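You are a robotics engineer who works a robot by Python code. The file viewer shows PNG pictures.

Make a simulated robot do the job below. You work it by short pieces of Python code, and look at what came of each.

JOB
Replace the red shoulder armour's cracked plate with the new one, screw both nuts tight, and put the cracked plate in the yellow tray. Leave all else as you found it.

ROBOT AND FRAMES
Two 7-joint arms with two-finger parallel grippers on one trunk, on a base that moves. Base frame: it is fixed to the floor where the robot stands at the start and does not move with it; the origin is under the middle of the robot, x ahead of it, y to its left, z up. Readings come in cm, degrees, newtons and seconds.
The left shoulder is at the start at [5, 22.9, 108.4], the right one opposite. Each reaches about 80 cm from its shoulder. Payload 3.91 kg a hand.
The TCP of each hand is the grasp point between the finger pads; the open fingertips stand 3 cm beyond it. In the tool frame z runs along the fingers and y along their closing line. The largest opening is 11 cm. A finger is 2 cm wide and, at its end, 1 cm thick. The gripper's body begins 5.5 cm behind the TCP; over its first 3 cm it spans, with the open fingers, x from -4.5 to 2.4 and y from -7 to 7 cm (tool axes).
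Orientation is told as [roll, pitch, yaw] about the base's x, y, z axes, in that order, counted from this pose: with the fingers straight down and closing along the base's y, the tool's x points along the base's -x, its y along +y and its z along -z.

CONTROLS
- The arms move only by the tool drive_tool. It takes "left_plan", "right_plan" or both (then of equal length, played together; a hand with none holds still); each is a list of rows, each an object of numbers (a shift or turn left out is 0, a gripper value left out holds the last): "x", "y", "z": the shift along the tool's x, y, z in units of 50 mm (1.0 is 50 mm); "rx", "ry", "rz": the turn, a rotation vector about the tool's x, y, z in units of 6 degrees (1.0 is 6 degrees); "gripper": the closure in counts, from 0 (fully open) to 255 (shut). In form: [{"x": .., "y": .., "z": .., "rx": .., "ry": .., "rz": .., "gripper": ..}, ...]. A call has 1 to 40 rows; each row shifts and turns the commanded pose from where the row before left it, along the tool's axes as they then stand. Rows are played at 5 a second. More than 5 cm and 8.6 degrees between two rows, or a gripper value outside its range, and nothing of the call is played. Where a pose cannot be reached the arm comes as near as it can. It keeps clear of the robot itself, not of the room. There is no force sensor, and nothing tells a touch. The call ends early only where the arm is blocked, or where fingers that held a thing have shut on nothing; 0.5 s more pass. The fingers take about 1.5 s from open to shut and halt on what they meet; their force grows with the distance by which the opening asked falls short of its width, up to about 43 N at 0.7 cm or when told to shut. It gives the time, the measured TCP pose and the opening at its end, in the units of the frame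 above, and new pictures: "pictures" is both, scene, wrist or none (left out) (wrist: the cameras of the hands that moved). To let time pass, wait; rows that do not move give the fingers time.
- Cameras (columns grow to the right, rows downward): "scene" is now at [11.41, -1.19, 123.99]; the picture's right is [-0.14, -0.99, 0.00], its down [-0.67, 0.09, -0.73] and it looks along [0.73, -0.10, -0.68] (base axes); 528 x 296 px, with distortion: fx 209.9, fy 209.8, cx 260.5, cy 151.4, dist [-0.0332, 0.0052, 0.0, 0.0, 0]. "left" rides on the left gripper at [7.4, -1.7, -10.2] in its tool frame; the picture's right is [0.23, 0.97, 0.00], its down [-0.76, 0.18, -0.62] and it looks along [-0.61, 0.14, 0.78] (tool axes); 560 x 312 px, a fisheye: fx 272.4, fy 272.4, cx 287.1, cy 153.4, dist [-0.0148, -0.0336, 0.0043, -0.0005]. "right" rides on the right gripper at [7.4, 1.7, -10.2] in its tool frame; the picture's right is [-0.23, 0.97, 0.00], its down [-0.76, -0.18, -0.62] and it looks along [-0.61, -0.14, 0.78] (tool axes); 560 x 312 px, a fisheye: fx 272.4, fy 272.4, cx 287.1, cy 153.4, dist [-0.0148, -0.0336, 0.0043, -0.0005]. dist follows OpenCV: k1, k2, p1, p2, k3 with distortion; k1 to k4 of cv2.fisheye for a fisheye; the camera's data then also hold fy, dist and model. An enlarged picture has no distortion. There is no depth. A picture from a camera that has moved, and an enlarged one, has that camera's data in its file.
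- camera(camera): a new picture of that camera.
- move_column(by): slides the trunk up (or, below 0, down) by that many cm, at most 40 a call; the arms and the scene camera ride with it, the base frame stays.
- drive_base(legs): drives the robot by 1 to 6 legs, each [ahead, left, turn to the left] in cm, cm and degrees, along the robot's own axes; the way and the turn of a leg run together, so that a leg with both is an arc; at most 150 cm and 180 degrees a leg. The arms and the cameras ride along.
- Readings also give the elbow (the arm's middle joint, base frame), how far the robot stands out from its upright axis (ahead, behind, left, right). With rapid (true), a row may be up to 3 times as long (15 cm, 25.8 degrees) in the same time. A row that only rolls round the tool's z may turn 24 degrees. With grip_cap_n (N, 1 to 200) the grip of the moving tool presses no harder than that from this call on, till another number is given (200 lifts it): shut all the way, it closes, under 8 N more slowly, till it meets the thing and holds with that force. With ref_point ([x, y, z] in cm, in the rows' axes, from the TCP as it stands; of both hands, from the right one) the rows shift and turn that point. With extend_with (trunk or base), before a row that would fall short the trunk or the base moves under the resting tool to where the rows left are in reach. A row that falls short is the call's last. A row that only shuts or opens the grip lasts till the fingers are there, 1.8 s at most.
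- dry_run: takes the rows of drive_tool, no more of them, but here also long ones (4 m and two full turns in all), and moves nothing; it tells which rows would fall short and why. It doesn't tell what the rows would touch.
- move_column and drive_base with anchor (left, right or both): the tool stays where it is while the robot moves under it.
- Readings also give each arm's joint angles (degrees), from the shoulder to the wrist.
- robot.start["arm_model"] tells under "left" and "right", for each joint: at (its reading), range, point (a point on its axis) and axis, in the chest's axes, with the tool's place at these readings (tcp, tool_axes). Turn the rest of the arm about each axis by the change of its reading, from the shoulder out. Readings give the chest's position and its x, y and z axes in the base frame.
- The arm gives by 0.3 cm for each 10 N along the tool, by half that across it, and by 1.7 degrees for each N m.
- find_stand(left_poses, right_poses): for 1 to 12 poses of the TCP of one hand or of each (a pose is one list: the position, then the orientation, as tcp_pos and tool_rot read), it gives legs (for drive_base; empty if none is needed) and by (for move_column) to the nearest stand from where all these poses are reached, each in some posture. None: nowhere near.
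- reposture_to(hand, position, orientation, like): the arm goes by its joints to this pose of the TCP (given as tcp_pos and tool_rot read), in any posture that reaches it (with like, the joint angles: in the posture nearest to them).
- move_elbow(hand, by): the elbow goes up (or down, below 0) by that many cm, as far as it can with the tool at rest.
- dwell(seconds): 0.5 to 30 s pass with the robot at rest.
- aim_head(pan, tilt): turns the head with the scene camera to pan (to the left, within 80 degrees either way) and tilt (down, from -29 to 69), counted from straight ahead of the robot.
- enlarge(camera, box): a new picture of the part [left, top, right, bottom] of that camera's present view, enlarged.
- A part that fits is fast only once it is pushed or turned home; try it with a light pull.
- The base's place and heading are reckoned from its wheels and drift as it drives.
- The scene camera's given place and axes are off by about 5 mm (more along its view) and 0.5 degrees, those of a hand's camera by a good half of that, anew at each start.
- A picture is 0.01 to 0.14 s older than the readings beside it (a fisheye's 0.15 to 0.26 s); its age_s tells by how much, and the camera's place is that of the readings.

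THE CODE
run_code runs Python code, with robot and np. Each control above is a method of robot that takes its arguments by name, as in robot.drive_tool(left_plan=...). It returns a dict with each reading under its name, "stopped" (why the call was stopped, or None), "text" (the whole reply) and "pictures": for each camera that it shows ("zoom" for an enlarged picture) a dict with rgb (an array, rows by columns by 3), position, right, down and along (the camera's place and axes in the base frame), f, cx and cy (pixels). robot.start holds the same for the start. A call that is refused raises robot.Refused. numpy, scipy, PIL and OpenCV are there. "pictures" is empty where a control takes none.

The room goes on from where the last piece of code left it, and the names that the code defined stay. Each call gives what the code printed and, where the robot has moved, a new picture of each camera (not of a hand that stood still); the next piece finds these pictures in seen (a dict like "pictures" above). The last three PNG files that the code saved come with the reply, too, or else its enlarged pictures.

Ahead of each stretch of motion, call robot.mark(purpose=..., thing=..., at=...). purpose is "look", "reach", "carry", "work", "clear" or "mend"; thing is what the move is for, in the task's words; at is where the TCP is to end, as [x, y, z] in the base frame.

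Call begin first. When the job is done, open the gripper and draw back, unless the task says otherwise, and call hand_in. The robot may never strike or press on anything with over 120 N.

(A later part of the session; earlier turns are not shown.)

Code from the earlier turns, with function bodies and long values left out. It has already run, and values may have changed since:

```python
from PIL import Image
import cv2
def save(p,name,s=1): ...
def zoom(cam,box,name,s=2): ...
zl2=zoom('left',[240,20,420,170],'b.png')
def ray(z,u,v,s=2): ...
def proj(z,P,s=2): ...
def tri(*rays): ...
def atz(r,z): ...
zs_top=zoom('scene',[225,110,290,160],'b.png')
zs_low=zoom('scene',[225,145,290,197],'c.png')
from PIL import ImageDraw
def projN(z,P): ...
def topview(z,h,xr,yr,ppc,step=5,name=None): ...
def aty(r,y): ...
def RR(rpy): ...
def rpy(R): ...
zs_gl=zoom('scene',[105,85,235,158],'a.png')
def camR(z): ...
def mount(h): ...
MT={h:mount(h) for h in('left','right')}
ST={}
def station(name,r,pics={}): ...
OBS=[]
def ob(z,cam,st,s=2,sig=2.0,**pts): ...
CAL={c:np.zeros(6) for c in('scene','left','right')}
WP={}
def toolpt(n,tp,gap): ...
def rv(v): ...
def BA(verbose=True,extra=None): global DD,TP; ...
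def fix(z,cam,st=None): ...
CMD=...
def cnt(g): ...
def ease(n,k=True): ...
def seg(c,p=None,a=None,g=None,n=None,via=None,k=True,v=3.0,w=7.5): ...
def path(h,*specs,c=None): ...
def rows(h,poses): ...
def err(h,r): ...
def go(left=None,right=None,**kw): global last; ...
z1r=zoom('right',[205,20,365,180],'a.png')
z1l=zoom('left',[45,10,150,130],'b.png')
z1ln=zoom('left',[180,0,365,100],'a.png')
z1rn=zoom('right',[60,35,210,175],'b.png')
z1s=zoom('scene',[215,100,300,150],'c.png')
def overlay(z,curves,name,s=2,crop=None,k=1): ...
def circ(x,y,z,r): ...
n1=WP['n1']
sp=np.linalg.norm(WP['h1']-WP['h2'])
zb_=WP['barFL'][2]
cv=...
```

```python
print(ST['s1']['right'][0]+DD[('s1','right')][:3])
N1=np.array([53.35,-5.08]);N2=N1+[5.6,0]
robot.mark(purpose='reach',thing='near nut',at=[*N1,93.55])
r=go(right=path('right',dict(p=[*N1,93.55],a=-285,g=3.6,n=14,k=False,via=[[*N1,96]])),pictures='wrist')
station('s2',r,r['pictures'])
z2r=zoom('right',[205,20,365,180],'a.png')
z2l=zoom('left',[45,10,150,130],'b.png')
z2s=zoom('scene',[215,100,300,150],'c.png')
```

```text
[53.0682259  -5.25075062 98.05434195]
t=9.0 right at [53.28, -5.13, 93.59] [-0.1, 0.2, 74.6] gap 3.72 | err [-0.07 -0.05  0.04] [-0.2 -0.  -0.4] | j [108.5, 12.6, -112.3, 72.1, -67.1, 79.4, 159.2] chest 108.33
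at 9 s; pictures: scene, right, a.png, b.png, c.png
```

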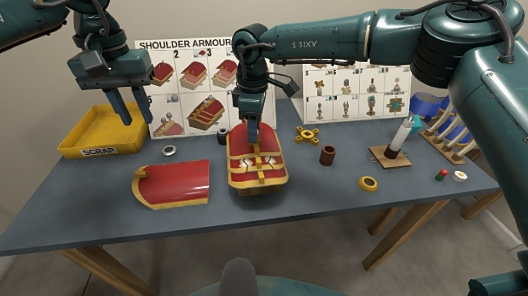

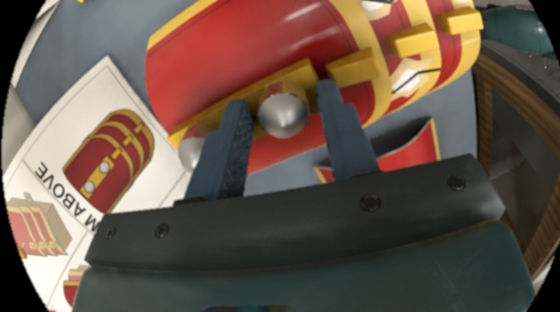

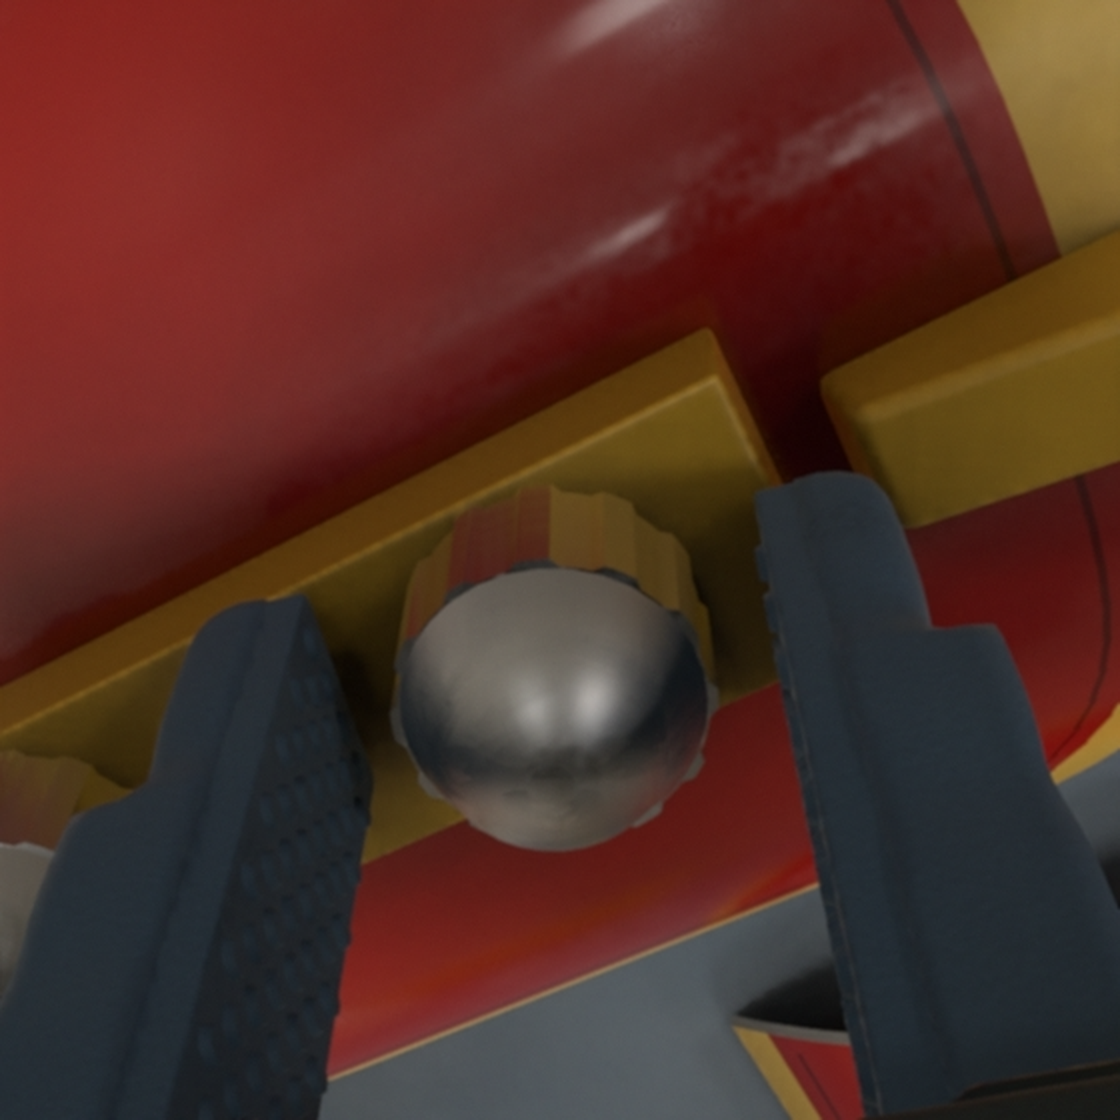

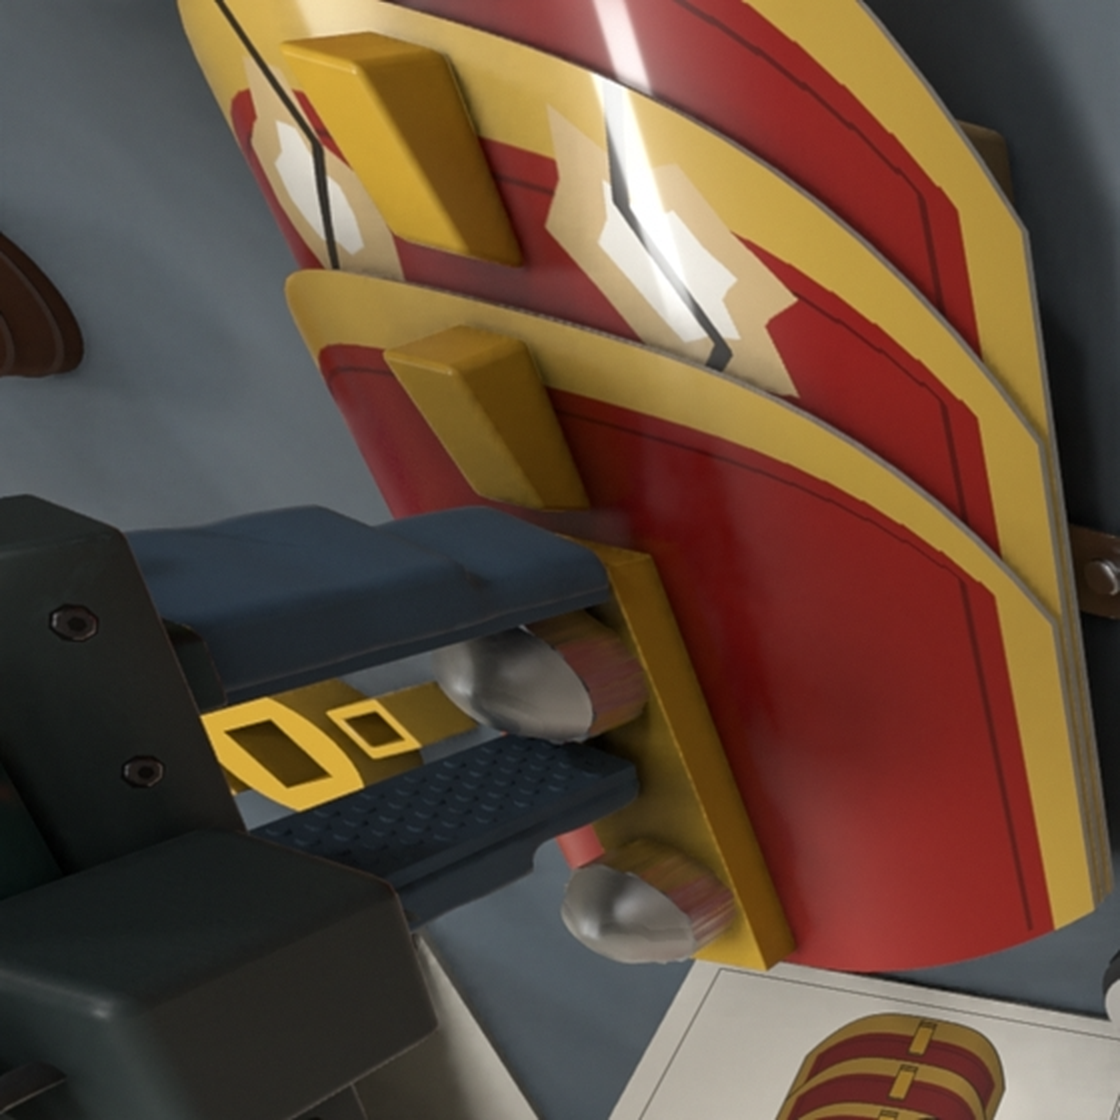

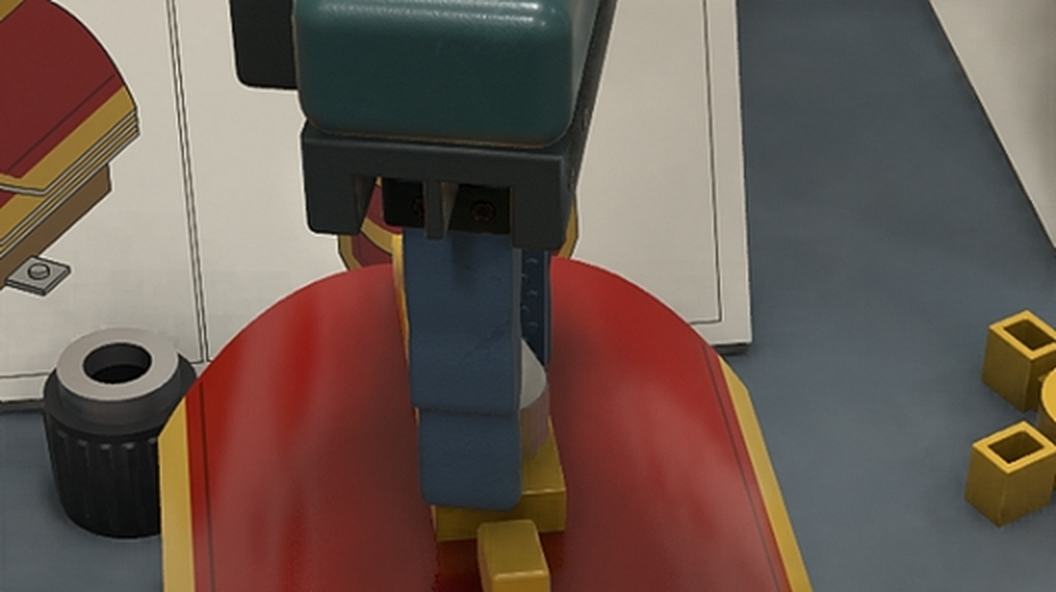

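```python
LW=dict(crLk=(620,203),crRk=(317,145),w1=(545,229),barBL=(766,970),w3=(799,298),tc1=(1093,912))
ob(z2r,'right','s2',sig=2.5,R_fpn=(755,494),R_fmn=(305,594),R_fmf=(375,780),barFR=(716,375),n1=(555,705))
ob(z2l,'left','s2',sig=2.5,R_fmf=(638,764),R_fpf=(612,602),**LW)
OBS[:]=[o for o in OBS if not(o['pt']=='n1' and o['st']=='s1')]
ob(z1r,'right','s1',sig=2.5,n1=(538,459))
BA(False)
def hand(st,h): d=DD[(st,h)];return ST[st][h][0]+d[:3],rv(d[3:])@ST[st][h][1]
print({k:v.round(2) for k,v in DD.items()});print(hand('s2','right')[0],rpy(hand('s2','right')[1]),WP['n1'],WP['barFR'],WP['barFL'],CAL)
def toolcam(z,h):
    R=MT[h][1];p=MT[h][0]+R@CAL[h][:3];R=R@rv(CAL[h][3:]);w=dict(z);w.update(position=p,right=R[:,0],down=R[:,1],along=R[:,2]);return w
overlay(toolcam(z2r,'right'),[circ(0,0,1.85,1.32),circ(0,0,3.25,1.32),[[.97,1.93,3],[-.97,1.93,3],[-.97,-1.93,3],[.97,-1.93,3],[.97,1.93,3]]],'a.png',crop=(250,420,850,900),k=2)
```

```text
{('s0', 'left'): array([ 0.05,  0.03, -0.02,  0.02,  0.01,  0.01]), ('s0', 'right'): array([-0.  , -0.02, -0.06, -0.04,  0.02, -0.07]), ('s0', 'scene'): array([ 0.  ,  0.01,  0.  , -0.  , -0.01,  0.01]), ('s1', 'left'): array([ 0.03,  0.02,  0.03,  0.01, -0.03,  0.01]), ('s1', 'right'): array([-0.11, -0.03,  0.08, -0.  ,  0.04,  0.31]), ('s1', 'scene'): array([-0.  , -0.01, -0.  , -0.  ,  0.01, -0.02]), ('s2', 'left'): array([-0.01,  0.02, -0.02,  0.02,  0.  , -0.01]), ('s2', 'right'): array([ 0.  , -0.03,  0.  , -0.  ,  0.  ,  0.01])}
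[53.36504356 -5.09702574 93.56027944] [-0.1258983   0.18760861 74.63050203] [53.33003678 -5.14362409 91.68215135] [51.12907196 -6.49415281 90.34360567] [51.16039745 -3.72146792 90.33838669] {'scene': array([-0.66774283,  0.14183006, -0.30417427,  0.14335165,  0.45027254,
       -0.11916245]), 'left': array([-0.29342974,  0.13089887,  0.27075375, -0.4590018 ,  0.17533965,
        0.0230546 ]), 'right': array([ 0.16398455,  0.24094473,  0.53441368, -0.10637892,  0.08839793,
        0.1889099 ])}
at 9 s; pictures: a.png
```

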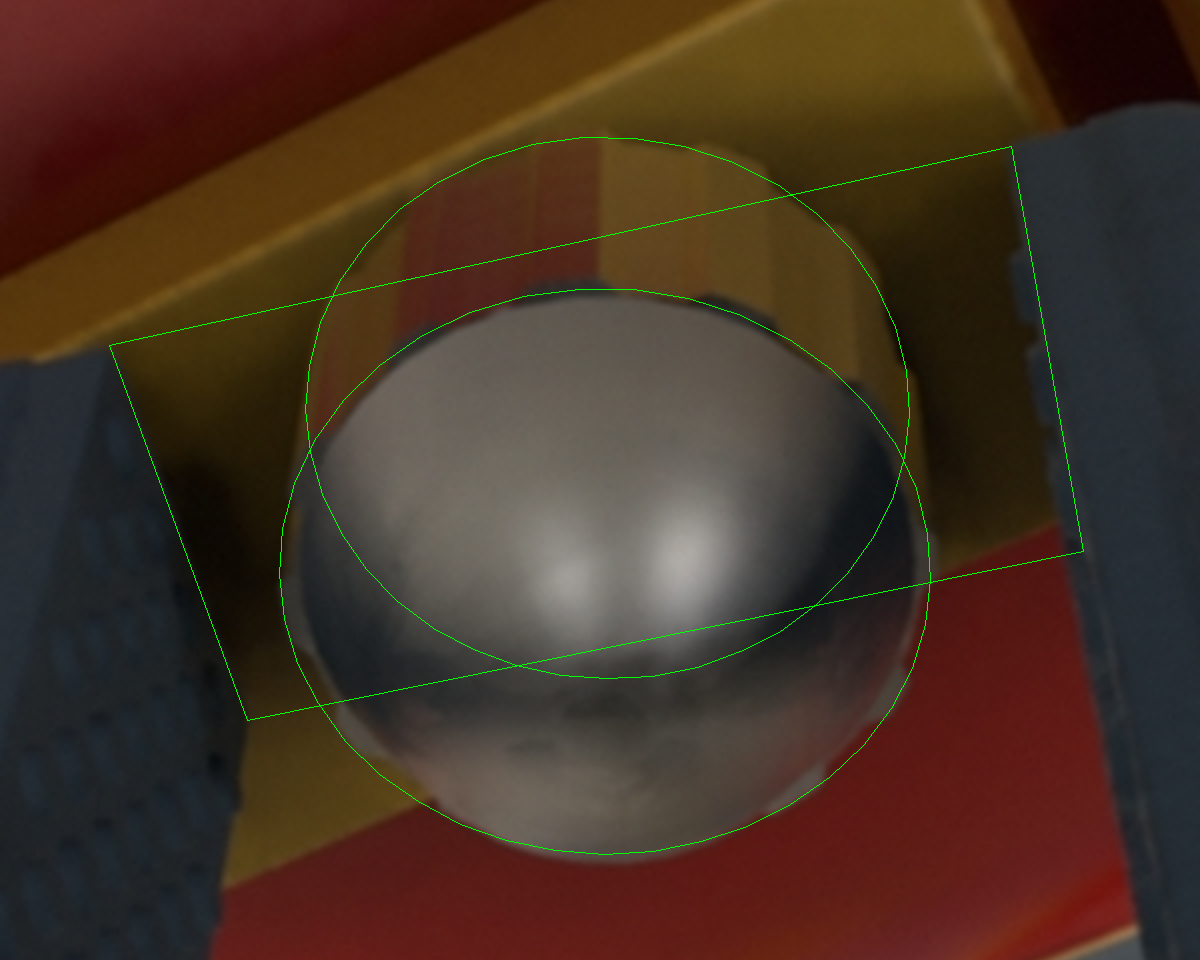

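```python
def montage(ims,name,h=520):
    ims=[im.resize((int(im.width*h/im.height),h),Image.LANCZOS) for im in ims]
    M=Image.new('RGB',(sum(i.width for i in ims),h));x=0
    for i in ims: M.paste(i,(x,0));x+=i.width
    M.save(name)
def crop(z,box,s=2,k=1):
    im=Image.fromarray(np.asarray(z['rgb']).astype('uint8'));return im.resize((im.width*s*k,im.height*s*k),Image.LANCZOS).crop([b*k for b in box])
def Z(cam,box): return robot.enlarge(camera=cam,box=box)['pictures']['zoom']
def nutlook(name):
    a=Z('right',[205,20,365,180]);b=Z('left',[45,10,150,130]);c=Z('scene',[215,100,300,150])
    montage([crop(a,(300,400,820,920)),crop(b,(380,500,860,1020)),crop(c,(340,140,660,560),k=2)],name);return a,b,c
def turn(h,steps,c=None):
    c=c or CMD[h];out=[]
    for s in steps:
        da,dz=(s if isinstance(s,tuple) else (s,0))
        c=dict(p=c['p']+[0,0,dz],a=c['a']+[0,0,da],g=c['g']);out.append(c)
    return out
robot.mark(purpose='work',thing='near nut',at=[*N1,93.6])
go(right=path('right',dict(g=0,n=1)));k0=nutlook('a.png')
go(right=turn('right',[5,8,12]));k1=nutlook('b.png')
```

```text
t=9.8 right at [53.24, -5.12, 93.61] [-0.2, 0.2, 75.1] gap 2.38 | err [-0.11 -0.04  0.06] [-0.2 -0.1  0.1] | j [108.5, 12.6, -112.2, 72.1, -67.1, 79.5, 158.7] chest 108.33
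t=10.8 right at [53.26, -5.07, 93.58] [0.0, 0.1, 100.3] gap 2.38 | err [-0.09  0.01  0.03] [-0.1 -0.   0.3] | j [107.0, 13.2, -109.7, 72.2, -69.4, 80.9, 134.3] chest 108.33
at 11 s; pictures: scene, right, a.png, b.png
```

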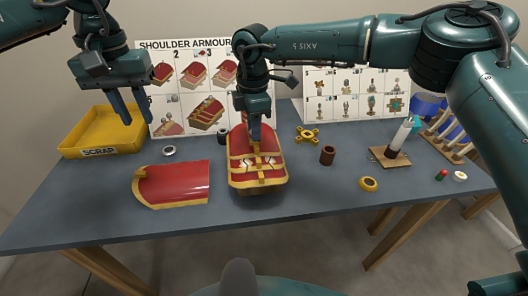

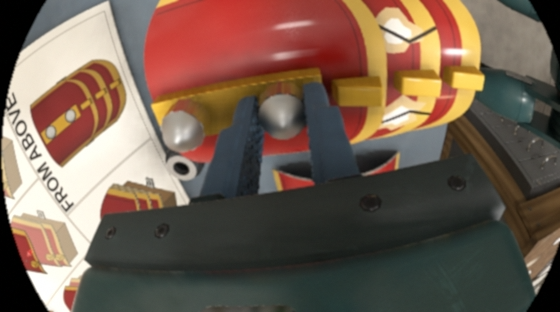

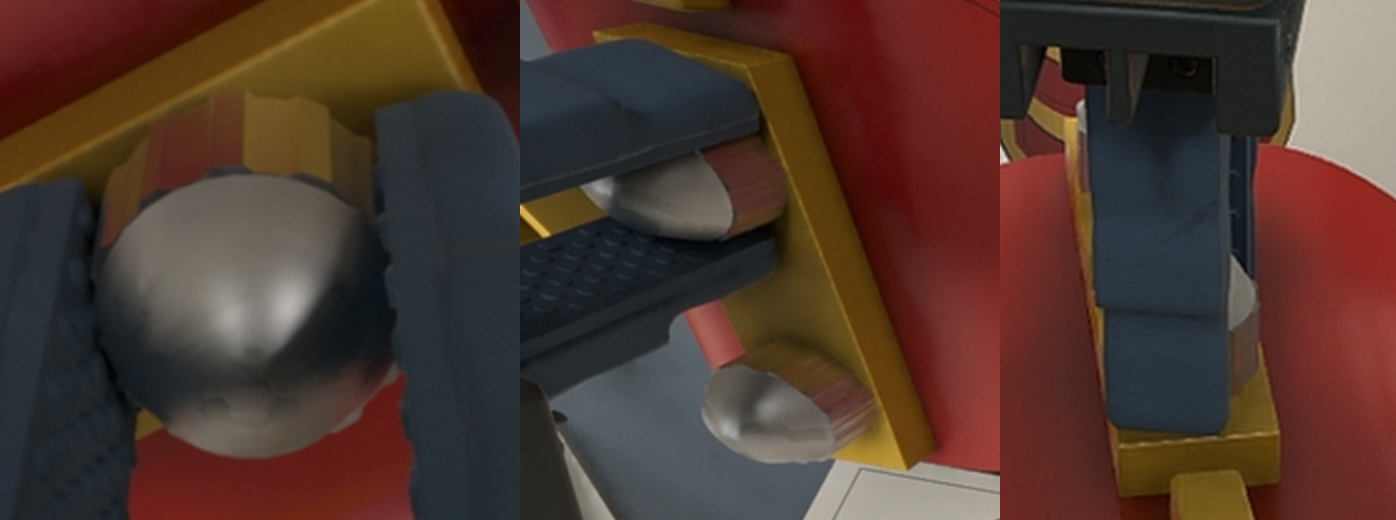

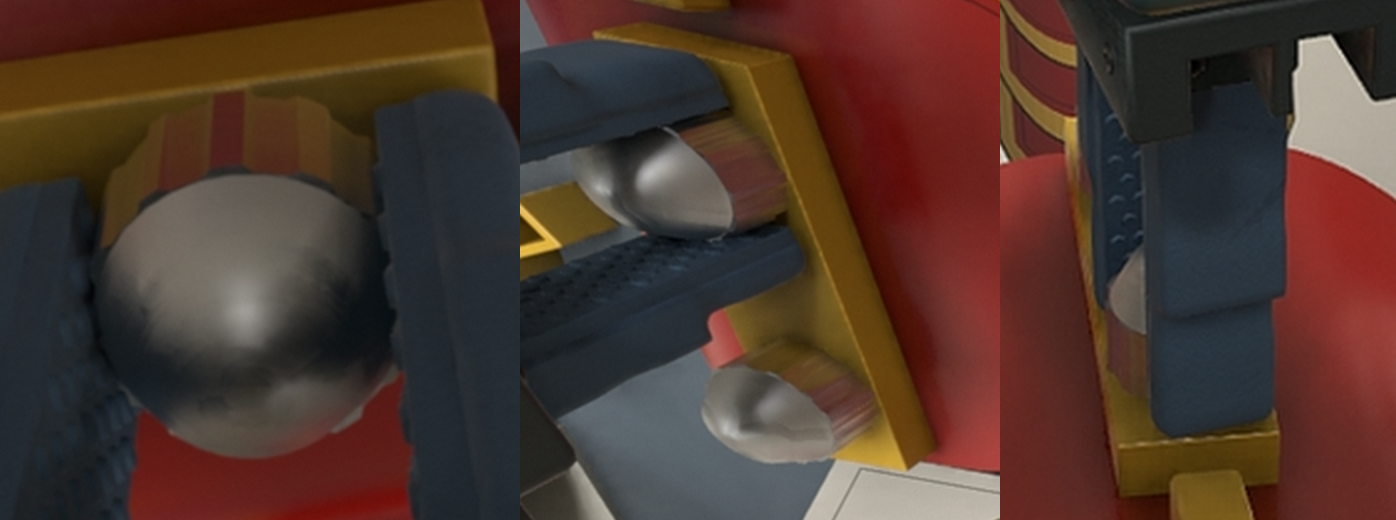

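```python
go(right=turn('right',[14]+[22.5]*12+[14]));k2=nutlook('a.png');print([l for l in last['text'].split('\n') if 'allow' in l])
```

```text
t=13.9 right at [53.36, -5.08, 93.71] [-0.3, 0.0, 38.0] gap 2.38 | err [0.01 0.   0.16] [-0.2 -0.2 -0. ] | j [97.1, 15.2, -93.3, 72.2, -83.3, 90.9, -161.1] chest 108.31
["right joints allow a turn about the tool's z of: [340.0, -10.0]"]
at 14 s; pictures: scene, right, a.png
```

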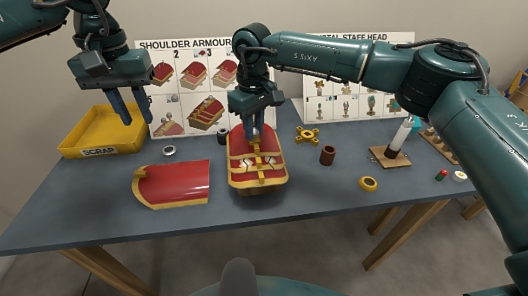

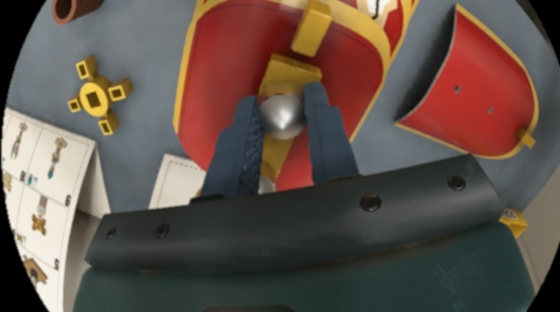

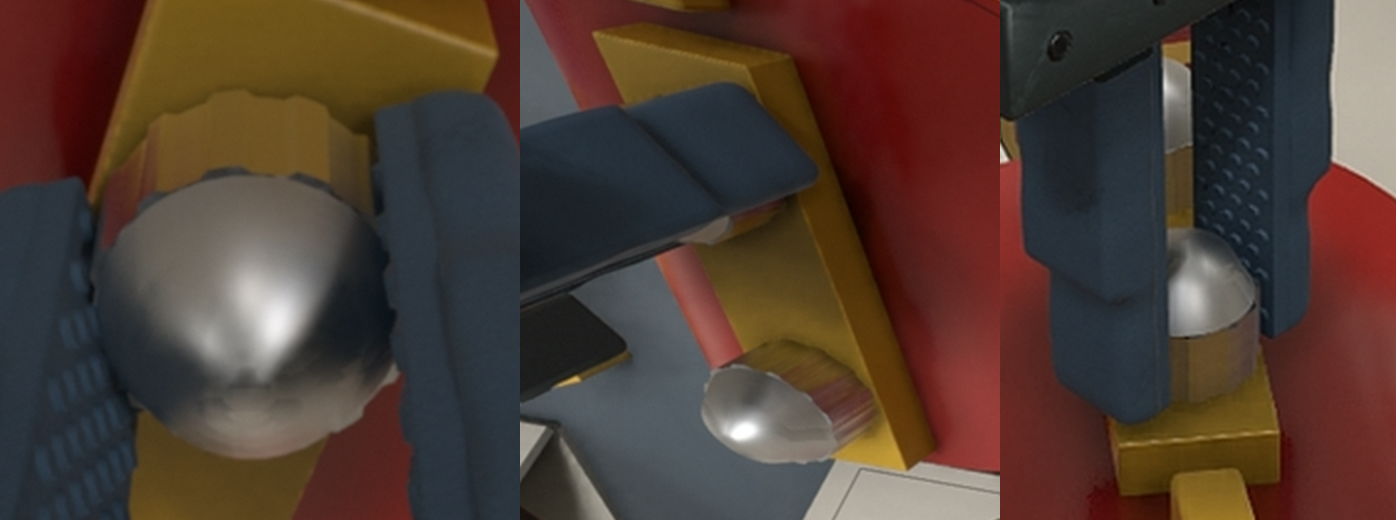

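```python
def shift(za,zb,box,s=2,m=40):
    """pixel shift (at scale s) of the patch box of za found in zb"""
    k=4;f=lambda z:cv2.resize(np.asarray(z['rgb']).astype('float32'),None,fx=k,fy=k,interpolation=cv2.INTER_CUBIC)
    A,B=f(za),f(zb);b=[int(x*k/s) for x in box];T=A[b[1]:b[3],b[0]:b[2]];mm=int(m*k/s)
    y0=max(0,b[1]-mm);x0=max(0,b[0]-mm);S=B[y0:b[3]+mm,x0:b[2]+mm]
    C=cv2.matchTemplate(S,T,cv2.TM_CCOEFF_NORMED);_,mx,_,loc=cv2.minMaxLoc(C)
    return np.array([loc[0]+x0-b[0],loc[1]+y0-b[1]])*s/k,round(mx,2)
Sx=fix(z1s,'scene','s1');PXZ=(proj(Sx,[53.33,-5.14,92.7])-proj(Sx,[53.33,-5.14,91.7]))[1];print('px per cm z',PXZ)
ims=[overlay(fix(k2[2],'scene','s1'),[circ(53.33,-5.14,91.68+d,1.32)],None,crop=(400,290,600,500),k=3) for d in(0,0.1,0.2)]
ims.append(overlay(Sx,[circ(53.33,-5.14,91.68,1.32)],None,crop=(400,290,600,500),k=3))
montage(ims,'b.png',h=420)
YLO,YHI=-290,40
def roll_to(h,yaw,c=None,dz0=0,dz1=0,g=None,step=23.):
    """pure rolls, with the first and last row short so that they may carry a small rise"""
    c=c or CMD[h];D=yaw-c['a'][2];sg=np.sign(D);n=int(np.ceil((abs(D)-16)/step))
    return turn(h,[(8*sg,dz0)]+[(D-16*sg)/n]*n+[(8*sg,dz1)],c=c)
def unscrew_stroke(zg,rise,pull):
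    p=path('right',dict(g=3.6,n=1))
    p+=roll_to('right',YLO,c=p[-1],dz1=zg-CMD['right']['p'][2])
    p+=path('right',dict(g=0,n=1),c=p[-1])
    p+=roll_to('right',YHI,c=p[-1],dz0=rise/2,dz1=rise/2+pull)
    return p
robot.mark(purpose='work',thing='near nut',at=[*N1,94.0])
p=unscrew_stroke(93.66,0.12,0.25)
go(right=p[:17]);k3=nutlook('c.png');go(right=p[17:]);k4=nutlook('a.png')
print(len(p),[ (q['a'][2],q['g']) for q in p[15:19]])
print(shift(k2[2],k4[2],(480,315,555,420)))
```

```text
px per cm z -37.705808927557484
t=17.9 right at [53.4, -5.1, 93.73] [-0.1, 0.2, 69.5] gap 3.57 | err [ 0.05 -0.02  0.07] [-0.2 -0.  -0.5] | j [108.1, 12.8, -111.4, 72.0, -67.7, 80.0, 164.3] chest 108.35
t=22.2 right at [53.26, -5.12, 93.71] [0.1, -0.1, 40.0] gap 2.3 | err [-0.09 -0.04 -0.32] [ 0.1 -0.   0. ] | j [96.4, 15.4, -91.8, 72.4, -84.2, 91.6, -163.1] chest 108.33
34 [(np.float64(-281.99999999999994), np.float64(3.6)), (np.float64(-289.99999999999994), np.float64(3.6)), (np.float64(-289.99999999999994), np.float64(0.0)), (np.float64(-281.99999999999994), np.float64(0.0))]
(array([ 0.5, -4.5]), 0.98)
at 22 s; pictures: scene, b.png, c.png, a.png
```

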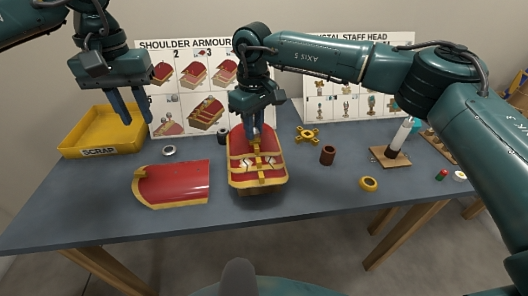

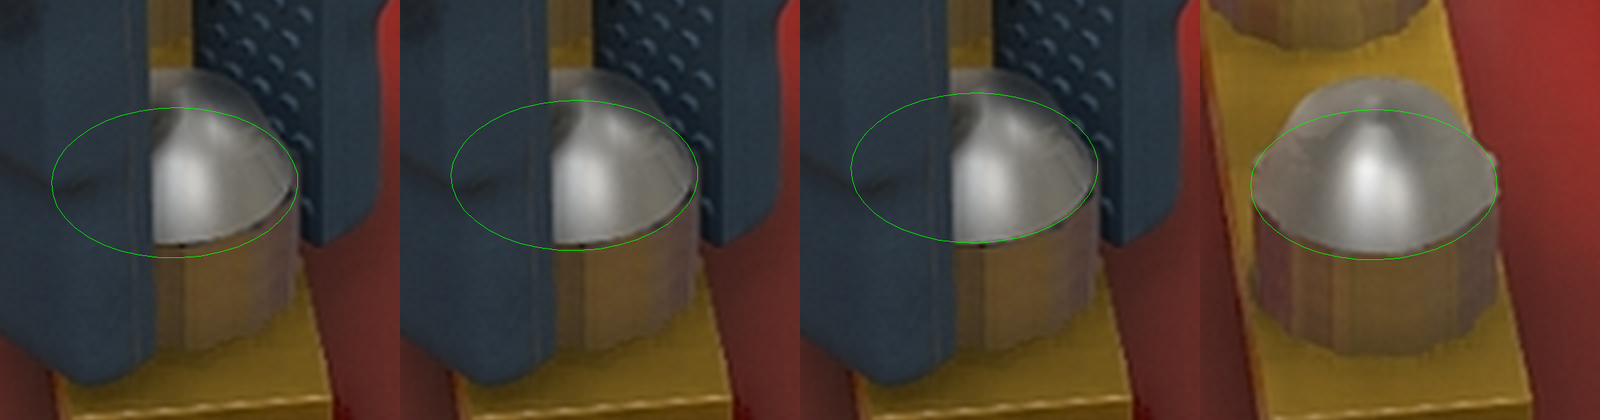

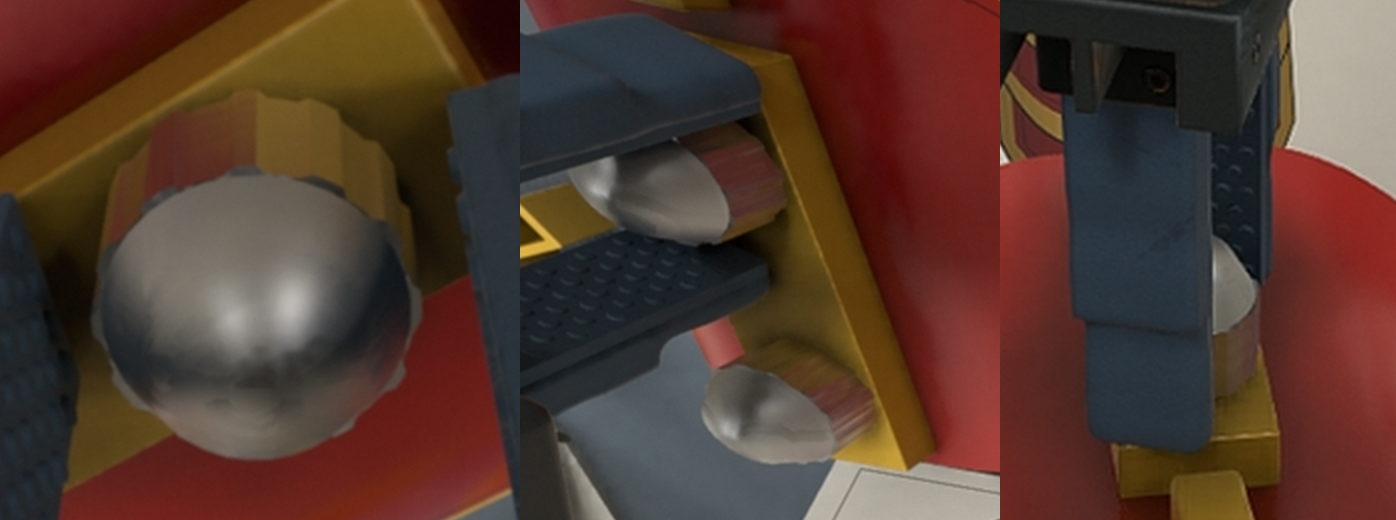

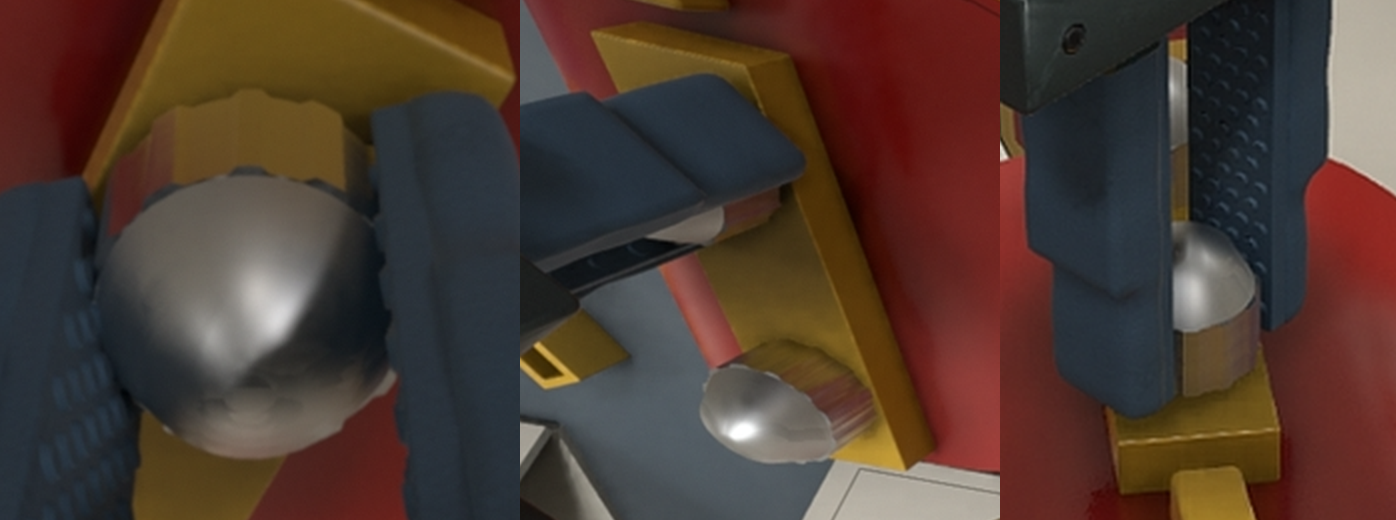

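```python
total1=653;zg=93.66;prev=k4
for i in range(3):
    zg+=0.115
    robot.mark(purpose='work',thing='near nut',at=[*N1,zg+0.365])
    go(right=unscrew_stroke(zg,0.115,0.25));k=nutlook('a.png');total1+=330
    sh,q=shift(prev[2],k[2],(480,305,555,410));prev=k
    print(total1,'rise',round(sh[1]/PXZ,3),q)
    if sh[1]/PXZ>0.19 or sh[1]/PXZ<0.07 or q<0.9: break
```

```text
t=30.5 right at [53.28, -5.14, 93.87] [0.4, -0.1, 40.0] gap 2.46 | err [-0.07 -0.06 -0.27] [0.4 0.2 0. ] | j [96.6, 15.3, -91.9, 72.0, -83.6, 91.7, -163.3] chest 108.37
983 rise 0.066 0.98
at 30 s; pictures: scene, a.png
```

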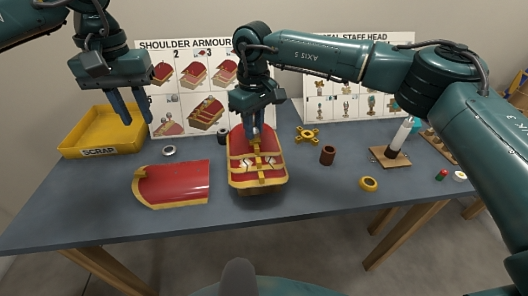

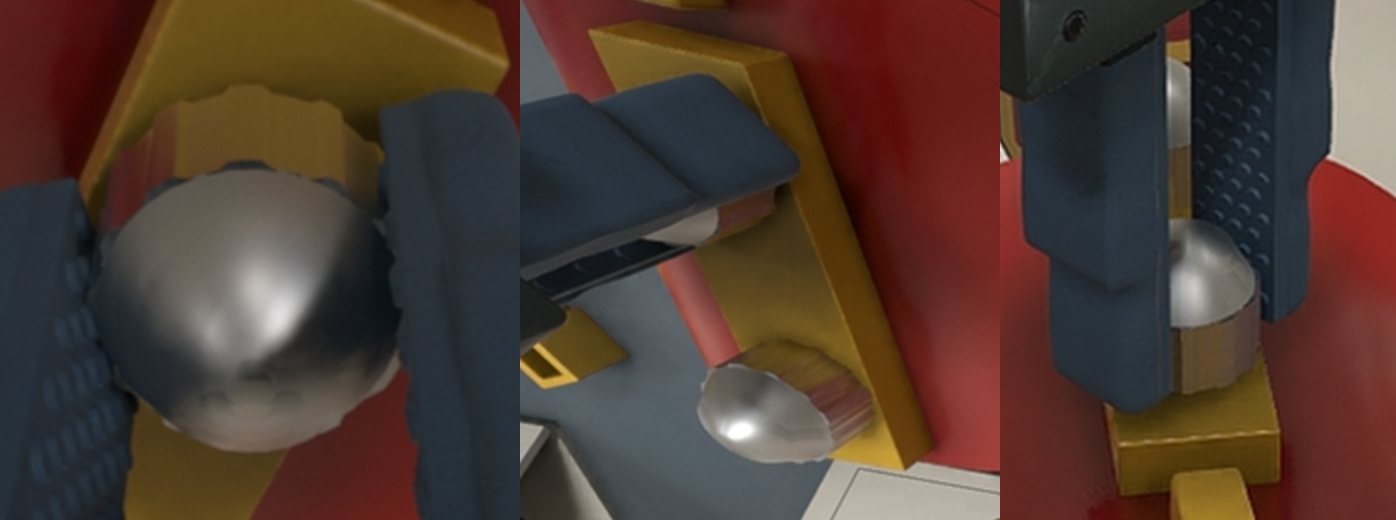

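```python
def rel(a,b,box=(480,305,555,410)):
    s1,q1=shift(a,b,box);s2,q2=shift(a,b,(470,480,580,560));return (s1-s2),round((s1-s2)[1]/PXZ,3),s2,q1,q2
print(rel(k2[2],k4[2]),rel(k4[2],k[2]))
for kk in(k0,k2,k3,k4,k): print(shift(z1s,kk[2],(40,320,200,540)),shift(z1l,kk[1],(540,100,820,420)),kk[2]['position'],kk[1]['position'])
```

```text
(array([ 0. , -3.5]), np.float64(0.093), array([ 0. , -1.5]), 0.98, 0.99) (array([-0.5, -4. ]), np.float64(0.106), array([0. , 1.5]), 0.98, 0.99)
(array([0., 0.]), 1.0) (array([0.5, 0. ]), 0.99) [ 11.4   -1.18 123.99] [ 41.46  16.94 113.22]
(array([ 0. , -0.5]), 1.0) (array([0.5, 0. ]), 1.0) [ 11.39  -1.18 123.97] [ 41.44  16.94 113.23]
(array([0. , 0.5]), 1.0) (array([0.5, 0. ]), 0.99) [ 11.41  -1.18 124.01] [ 41.47  16.94 113.21]
(array([-0.5, -2.5]), 1.0) (array([-1. , -1.5]), 1.0) [ 11.45  -1.19 123.92] [ 41.5   16.94 113.2 ]
(array([ 0. , -1.5]), 1.0) (array([-3., -3.]), 1.0) [ 11.45  -1.19 123.96] [ 41.52  16.94 113.18]
at 30 s; pictures: none, as the robot has not moved
```

```python
for i in range(3):
    zg+=0.11
    robot.mark(purpose='work',thing='near nut',at=[*N1,zg+0.36])
    r=go(right=unscrew_stroke(zg,0.11,0.25));k=nutlook('a.png');total1+=330
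    o=rel(prev[2],k[2]);prev=k
    print(total1,o)
    if o[1]>0.19 or o[1]<0.05 or o[3]<0.9 or err('right',r)[0][2]>-0.1: break
```

```text
t=38.5 right at [53.28, -5.14, 93.89] [0.2, 0.2, 40.1] gap 2.43 | err [-0.07 -0.06 -0.36] [0.  0.3 0.1] | j [96.5, 15.3, -91.7, 72.1, -83.9, 92.0, -163.3] chest 108.38
1313 (array([ 0. , -2.5]), np.float64(0.066), array([0. , 0.5]), 0.99, 0.99)
t=46.7 right at [53.32, -5.11, 94.31] [-0.1, 0.1, 40.2] gap 2.28 | err [-0.03 -0.03 -0.05] [-0.1  0.   0.2] | j [97.0, 15.0, -92.0, 71.7, -83.5, 92.3, -163.5] chest 108.39
1643 (array([ -0.5, -12. ]), np.float64(0.318), array([0., 2.]), 0.99, 0.98)
at 47 s; pictures: scene, right, a.png
```

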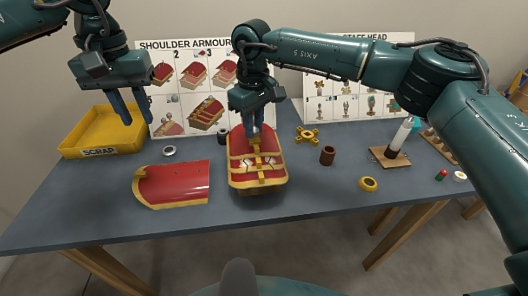

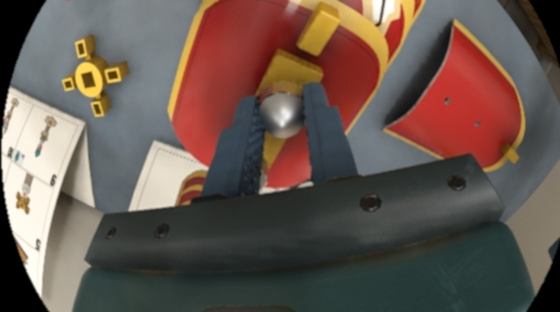

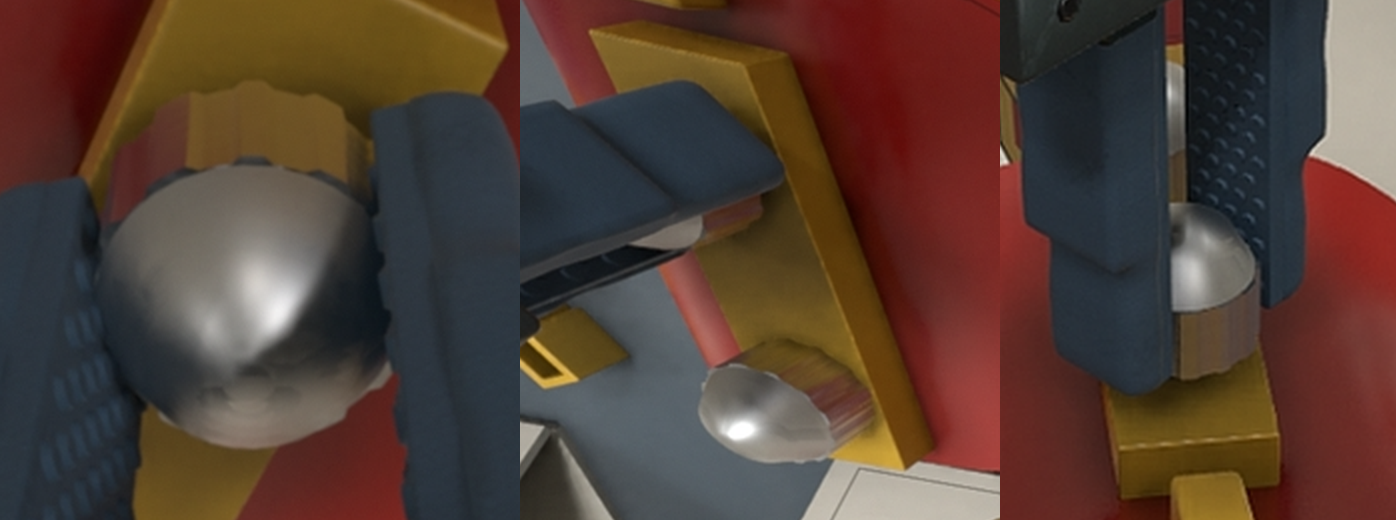

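```python
P1=np.array([40.5,-19.5]);P2=np.array([46.2,-19.0])
robot.mark(purpose='carry',thing='near nut',at=[*P1,83.15])
r=go(right=path('right',dict(p=[*N1,96.6],a=34,n=3)));k=nutlook('b.png');kst=k
assert r['right_finger_gap']>2 and abs(err('right',r)[0][2])<0.2
p=path('right',dict(p=[*P1,84.6],a=-90,n=17,k=False,via=[[51,-10,98],[42,-19,98],[*P1,91]]),dict(p=[*P1,83.15],n=3))
print(robot.dry_run(right_plan=rows('right',p))['text'])
r=go(right=p)
zt1=Z('right',[205,20,365,180]);zt1s=Z('scene',[275,150,363,205]);montage([crop(zt1,(300,400,820,920)),crop(zt1s,(0,0,1056,592))],'a.png')
```

```text
t=47.7 right at [53.33, -5.07, 96.67] [0.1, -0.1, 34.0] gap 2.28 | err [-0.02  0.01  0.07] [ 0.1 -0.   0. ] | j [99.1, 15.0, -90.9, 71.0, -82.1, 94.1, -157.7] chest 108.39
every row is in reach
t=52.1 right at [40.43, -19.39, 83.29] [-0.1, 0.0, -89.9] gap 2.28 | err [-0.07  0.11  0.14] [-0.   0.1  0.1] | j [92.5, 49.8, -104.8, 115.0, -93.9, 77.6, -24.7] chest 108.33
at 52 s; pictures: scene, right, b.png, a.png
```

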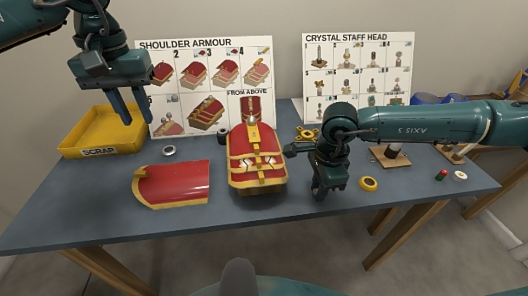

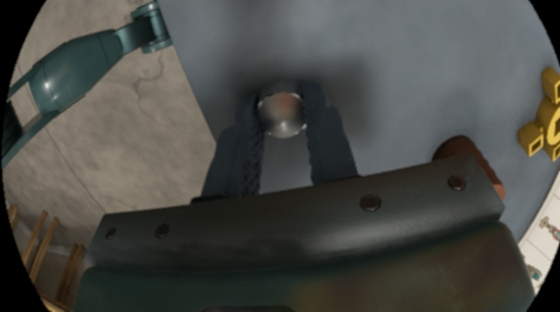

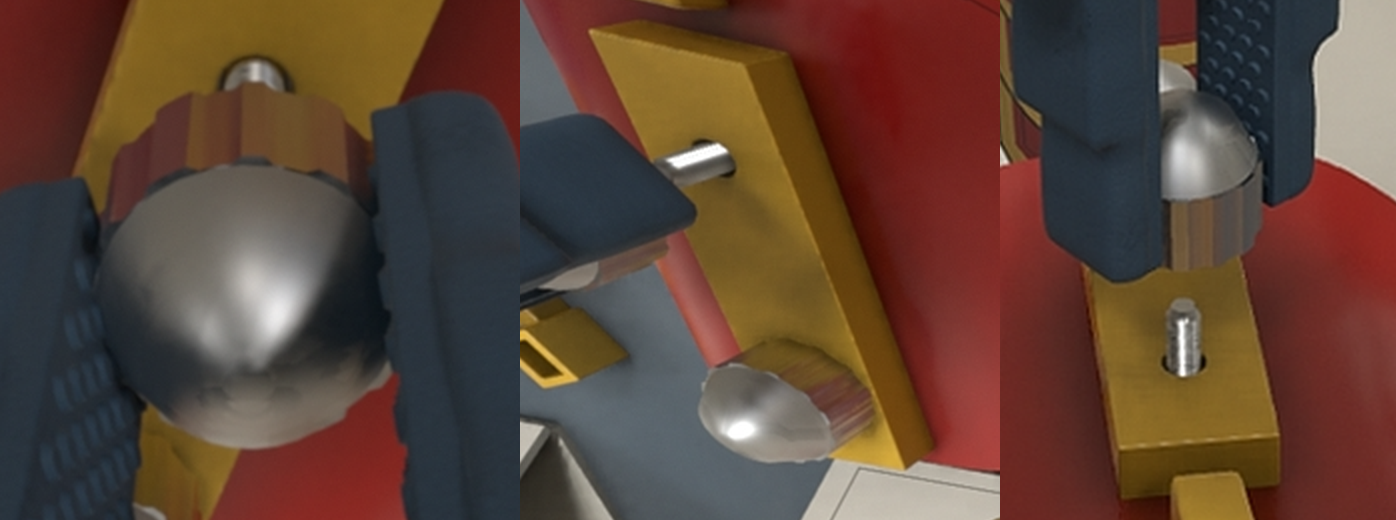

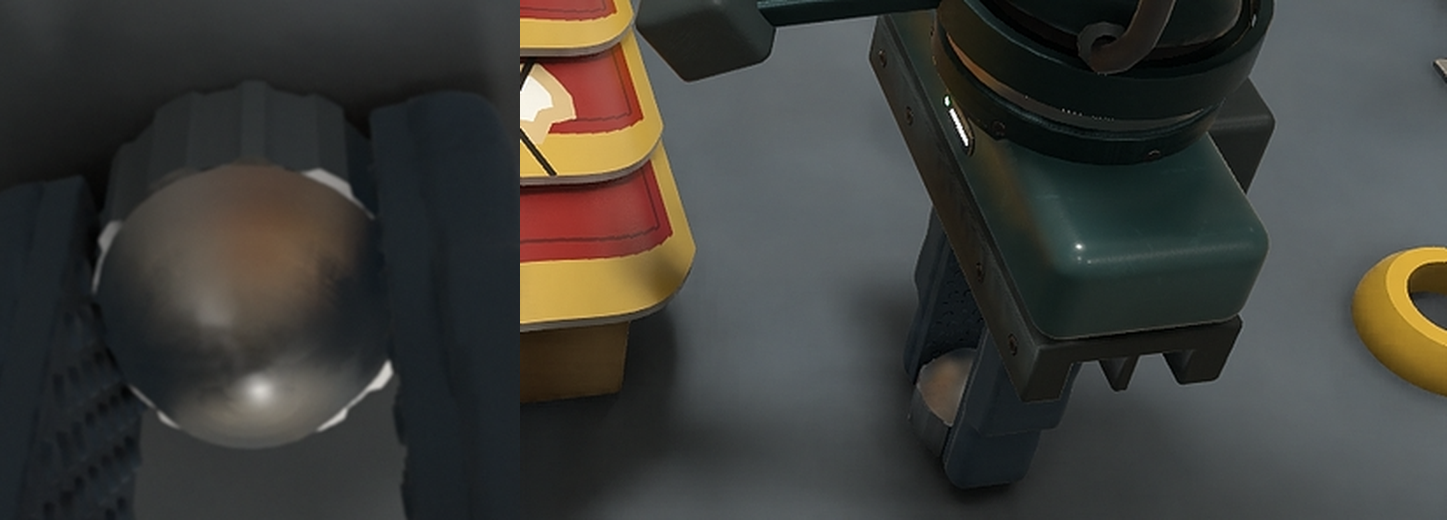

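```python
robot.mark(purpose='clear',thing='near nut',at=[*P1,86.5])
go(right=path('right',dict(g=3.6,n=1),dict(p=[*P1,86.5],a=-106,n=2)))
robot.mark(purpose='reach',thing='far nut',at=[*N2,93.55])
p=path('right',dict(p=[*N2,97.0],a=-250,n=17,k=False,via=[[*P1,97],[50,-12,100],[*N2,100]]),dict(p=[*N2,93.55],a=-292,n=5,k=False))
print(robot.dry_run(right_plan=rows('right',p))['text'])
r=go(right=p);k=nutlook('b.png')
NUTC=[circ(0,0,1.85,1.32),circ(0,0,3.25,1.32)]
overlay(toolcam(k[0],'right'),NUTC,'a.png',crop=(250,420,850,900),k=1)
```

```text
t=53.5 right at [40.43, -19.5, 86.54] [-0.1, 0.1, -106.2] gap 3.62 | err [-0.07  0.    0.04] [ 0.1  0.1 -0.2] | j [95.5, 50.5, -101.9, 116.1, -90.2, 81.5, -8.6] chest 108.33
every row is in reach
t=58.3 right at [58.92, -5.17, 93.6] [0.1, 0.2, 67.9] gap 3.62 | err [-0.03 -0.09  0.05] [-0.1  0.2 -0.1] | j [101.2, 5.4, -105.5, 49.9, -72.2, 86.6, 154.5] chest 108.34
at 58 s; pictures: scene, right, b.png, a.png
```

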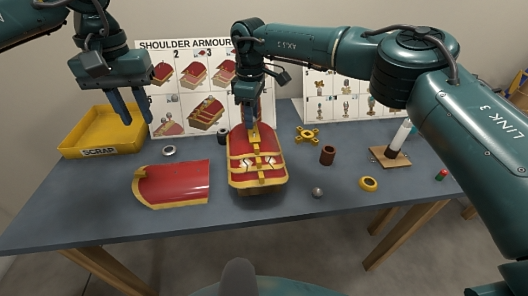

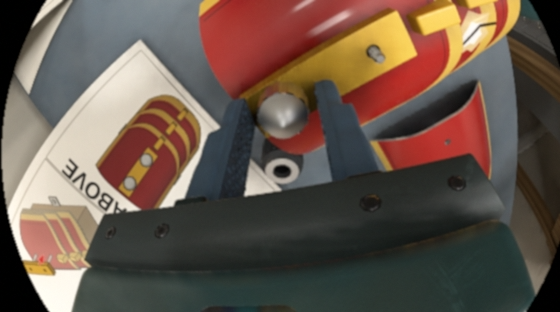

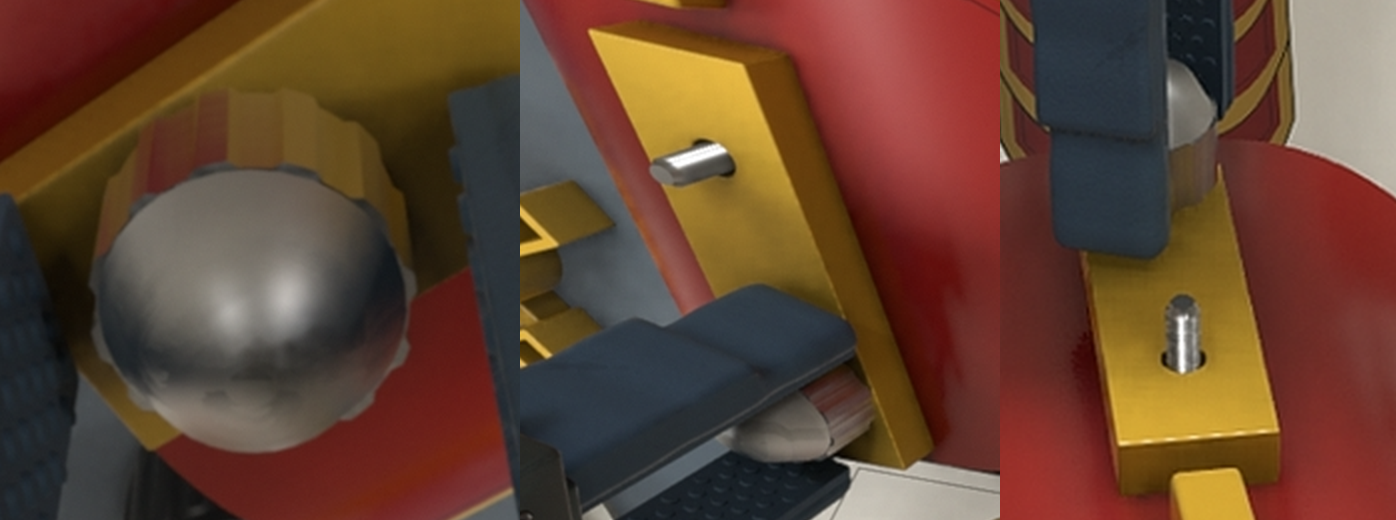

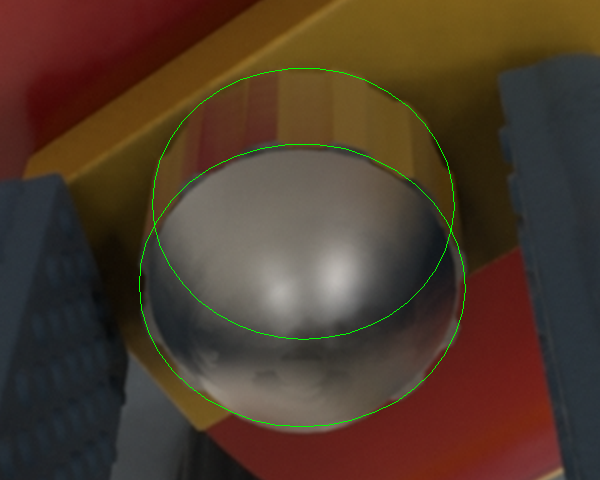

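```python
kn2=k
robot.mark(purpose='work',thing='far nut',at=[*N2,94.25])
YLO,YHI=-302,28
p=path('right',dict(g=0,n=1));p+=turn('right',[5],c=p[-1]);p+=roll_to('right',YHI,c=p[-1],dz0=0.04,dz1=0.05)
r=go(right=p);ka=nutlook('b.png');zg=93.55;prev=ka
for i in range(4):
    e,w=err('right',r); assert np.abs(e).max()<0.25 and np.abs(w).max()<1.5 and r['right_finger_gap']>2.1
    zg+=0.09
    r=go(right=unscrew_stroke(zg,0.09,0.25 if i==3 else 0));k=nutlook('a.png')
    print(rel(prev[2],k[2],(450,180,520,290)));prev=k
```

```text
t=62.7 right at [59.02, -5.11, 93.75] [-0.1, 0.1, 28.2] gap 2.3 | err [ 0.07 -0.03  0.11] [-0.1  0.   0.2] | j [96.3, 6.2, -93.8, 49.8, -83.2, 91.7, -164.7] chest 108.34
t=70.7 right at [58.88, -5.15, 93.79] [0.1, -0.2, 28.2] gap 2.43 | err [-0.07 -0.07  0.06] [ 0.2 -0.1  0.2] | j [95.5, 6.4, -92.0, 50.0, -84.8, 92.4, -164.5] chest 108.38
(array([ 0. , -3.5]), np.float64(0.093), array([-1.5,  2. ]), 0.99, 1.0)
t=78.9 right at [58.91, -5.07, 93.93] [0.0, 0.0, 28.1] gap 2.43 | err [-0.04  0.01  0.11] [0.  0.  0.1] | j [95.6, 6.5, -91.9, 50.2, -84.9, 92.6, -164.3] chest 108.37
(array([ 0., -4.]), np.float64(0.106), array([1.5, 0. ]), 0.99, 1.0)
t=87.1 right at [58.99, -5.1, 94.0] [0.0, -0.2, 28.2] gap 2.31 | err [ 0.04 -0.02  0.09] [ 0.1 -0.2  0.2] | j [95.7, 6.6, -91.8, 50.5, -85.0, 92.5, -164.2] chest 108.33
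(array([-0.5, -3. ]), np.float64(0.08), array([ 0.5, -1.5]), 0.99, 1.0)
t=95.4 right at [58.89, -5.17, 94.25] [-0.2, 0.0, 28.1] gap 2.44 | err [-0.06 -0.09 -0.  ] [-0.2 -0.1  0.1] | j [95.8, 6.3, -91.4, 50.0, -85.1, 93.1, -164.4] chest 108.37
(array([ -1.5, -12. ]), np.float64(0.318), array([-0.5,  1.5]), 0.99, 0.99)
at 95 s; pictures: scene, right, b.png, a.png
```

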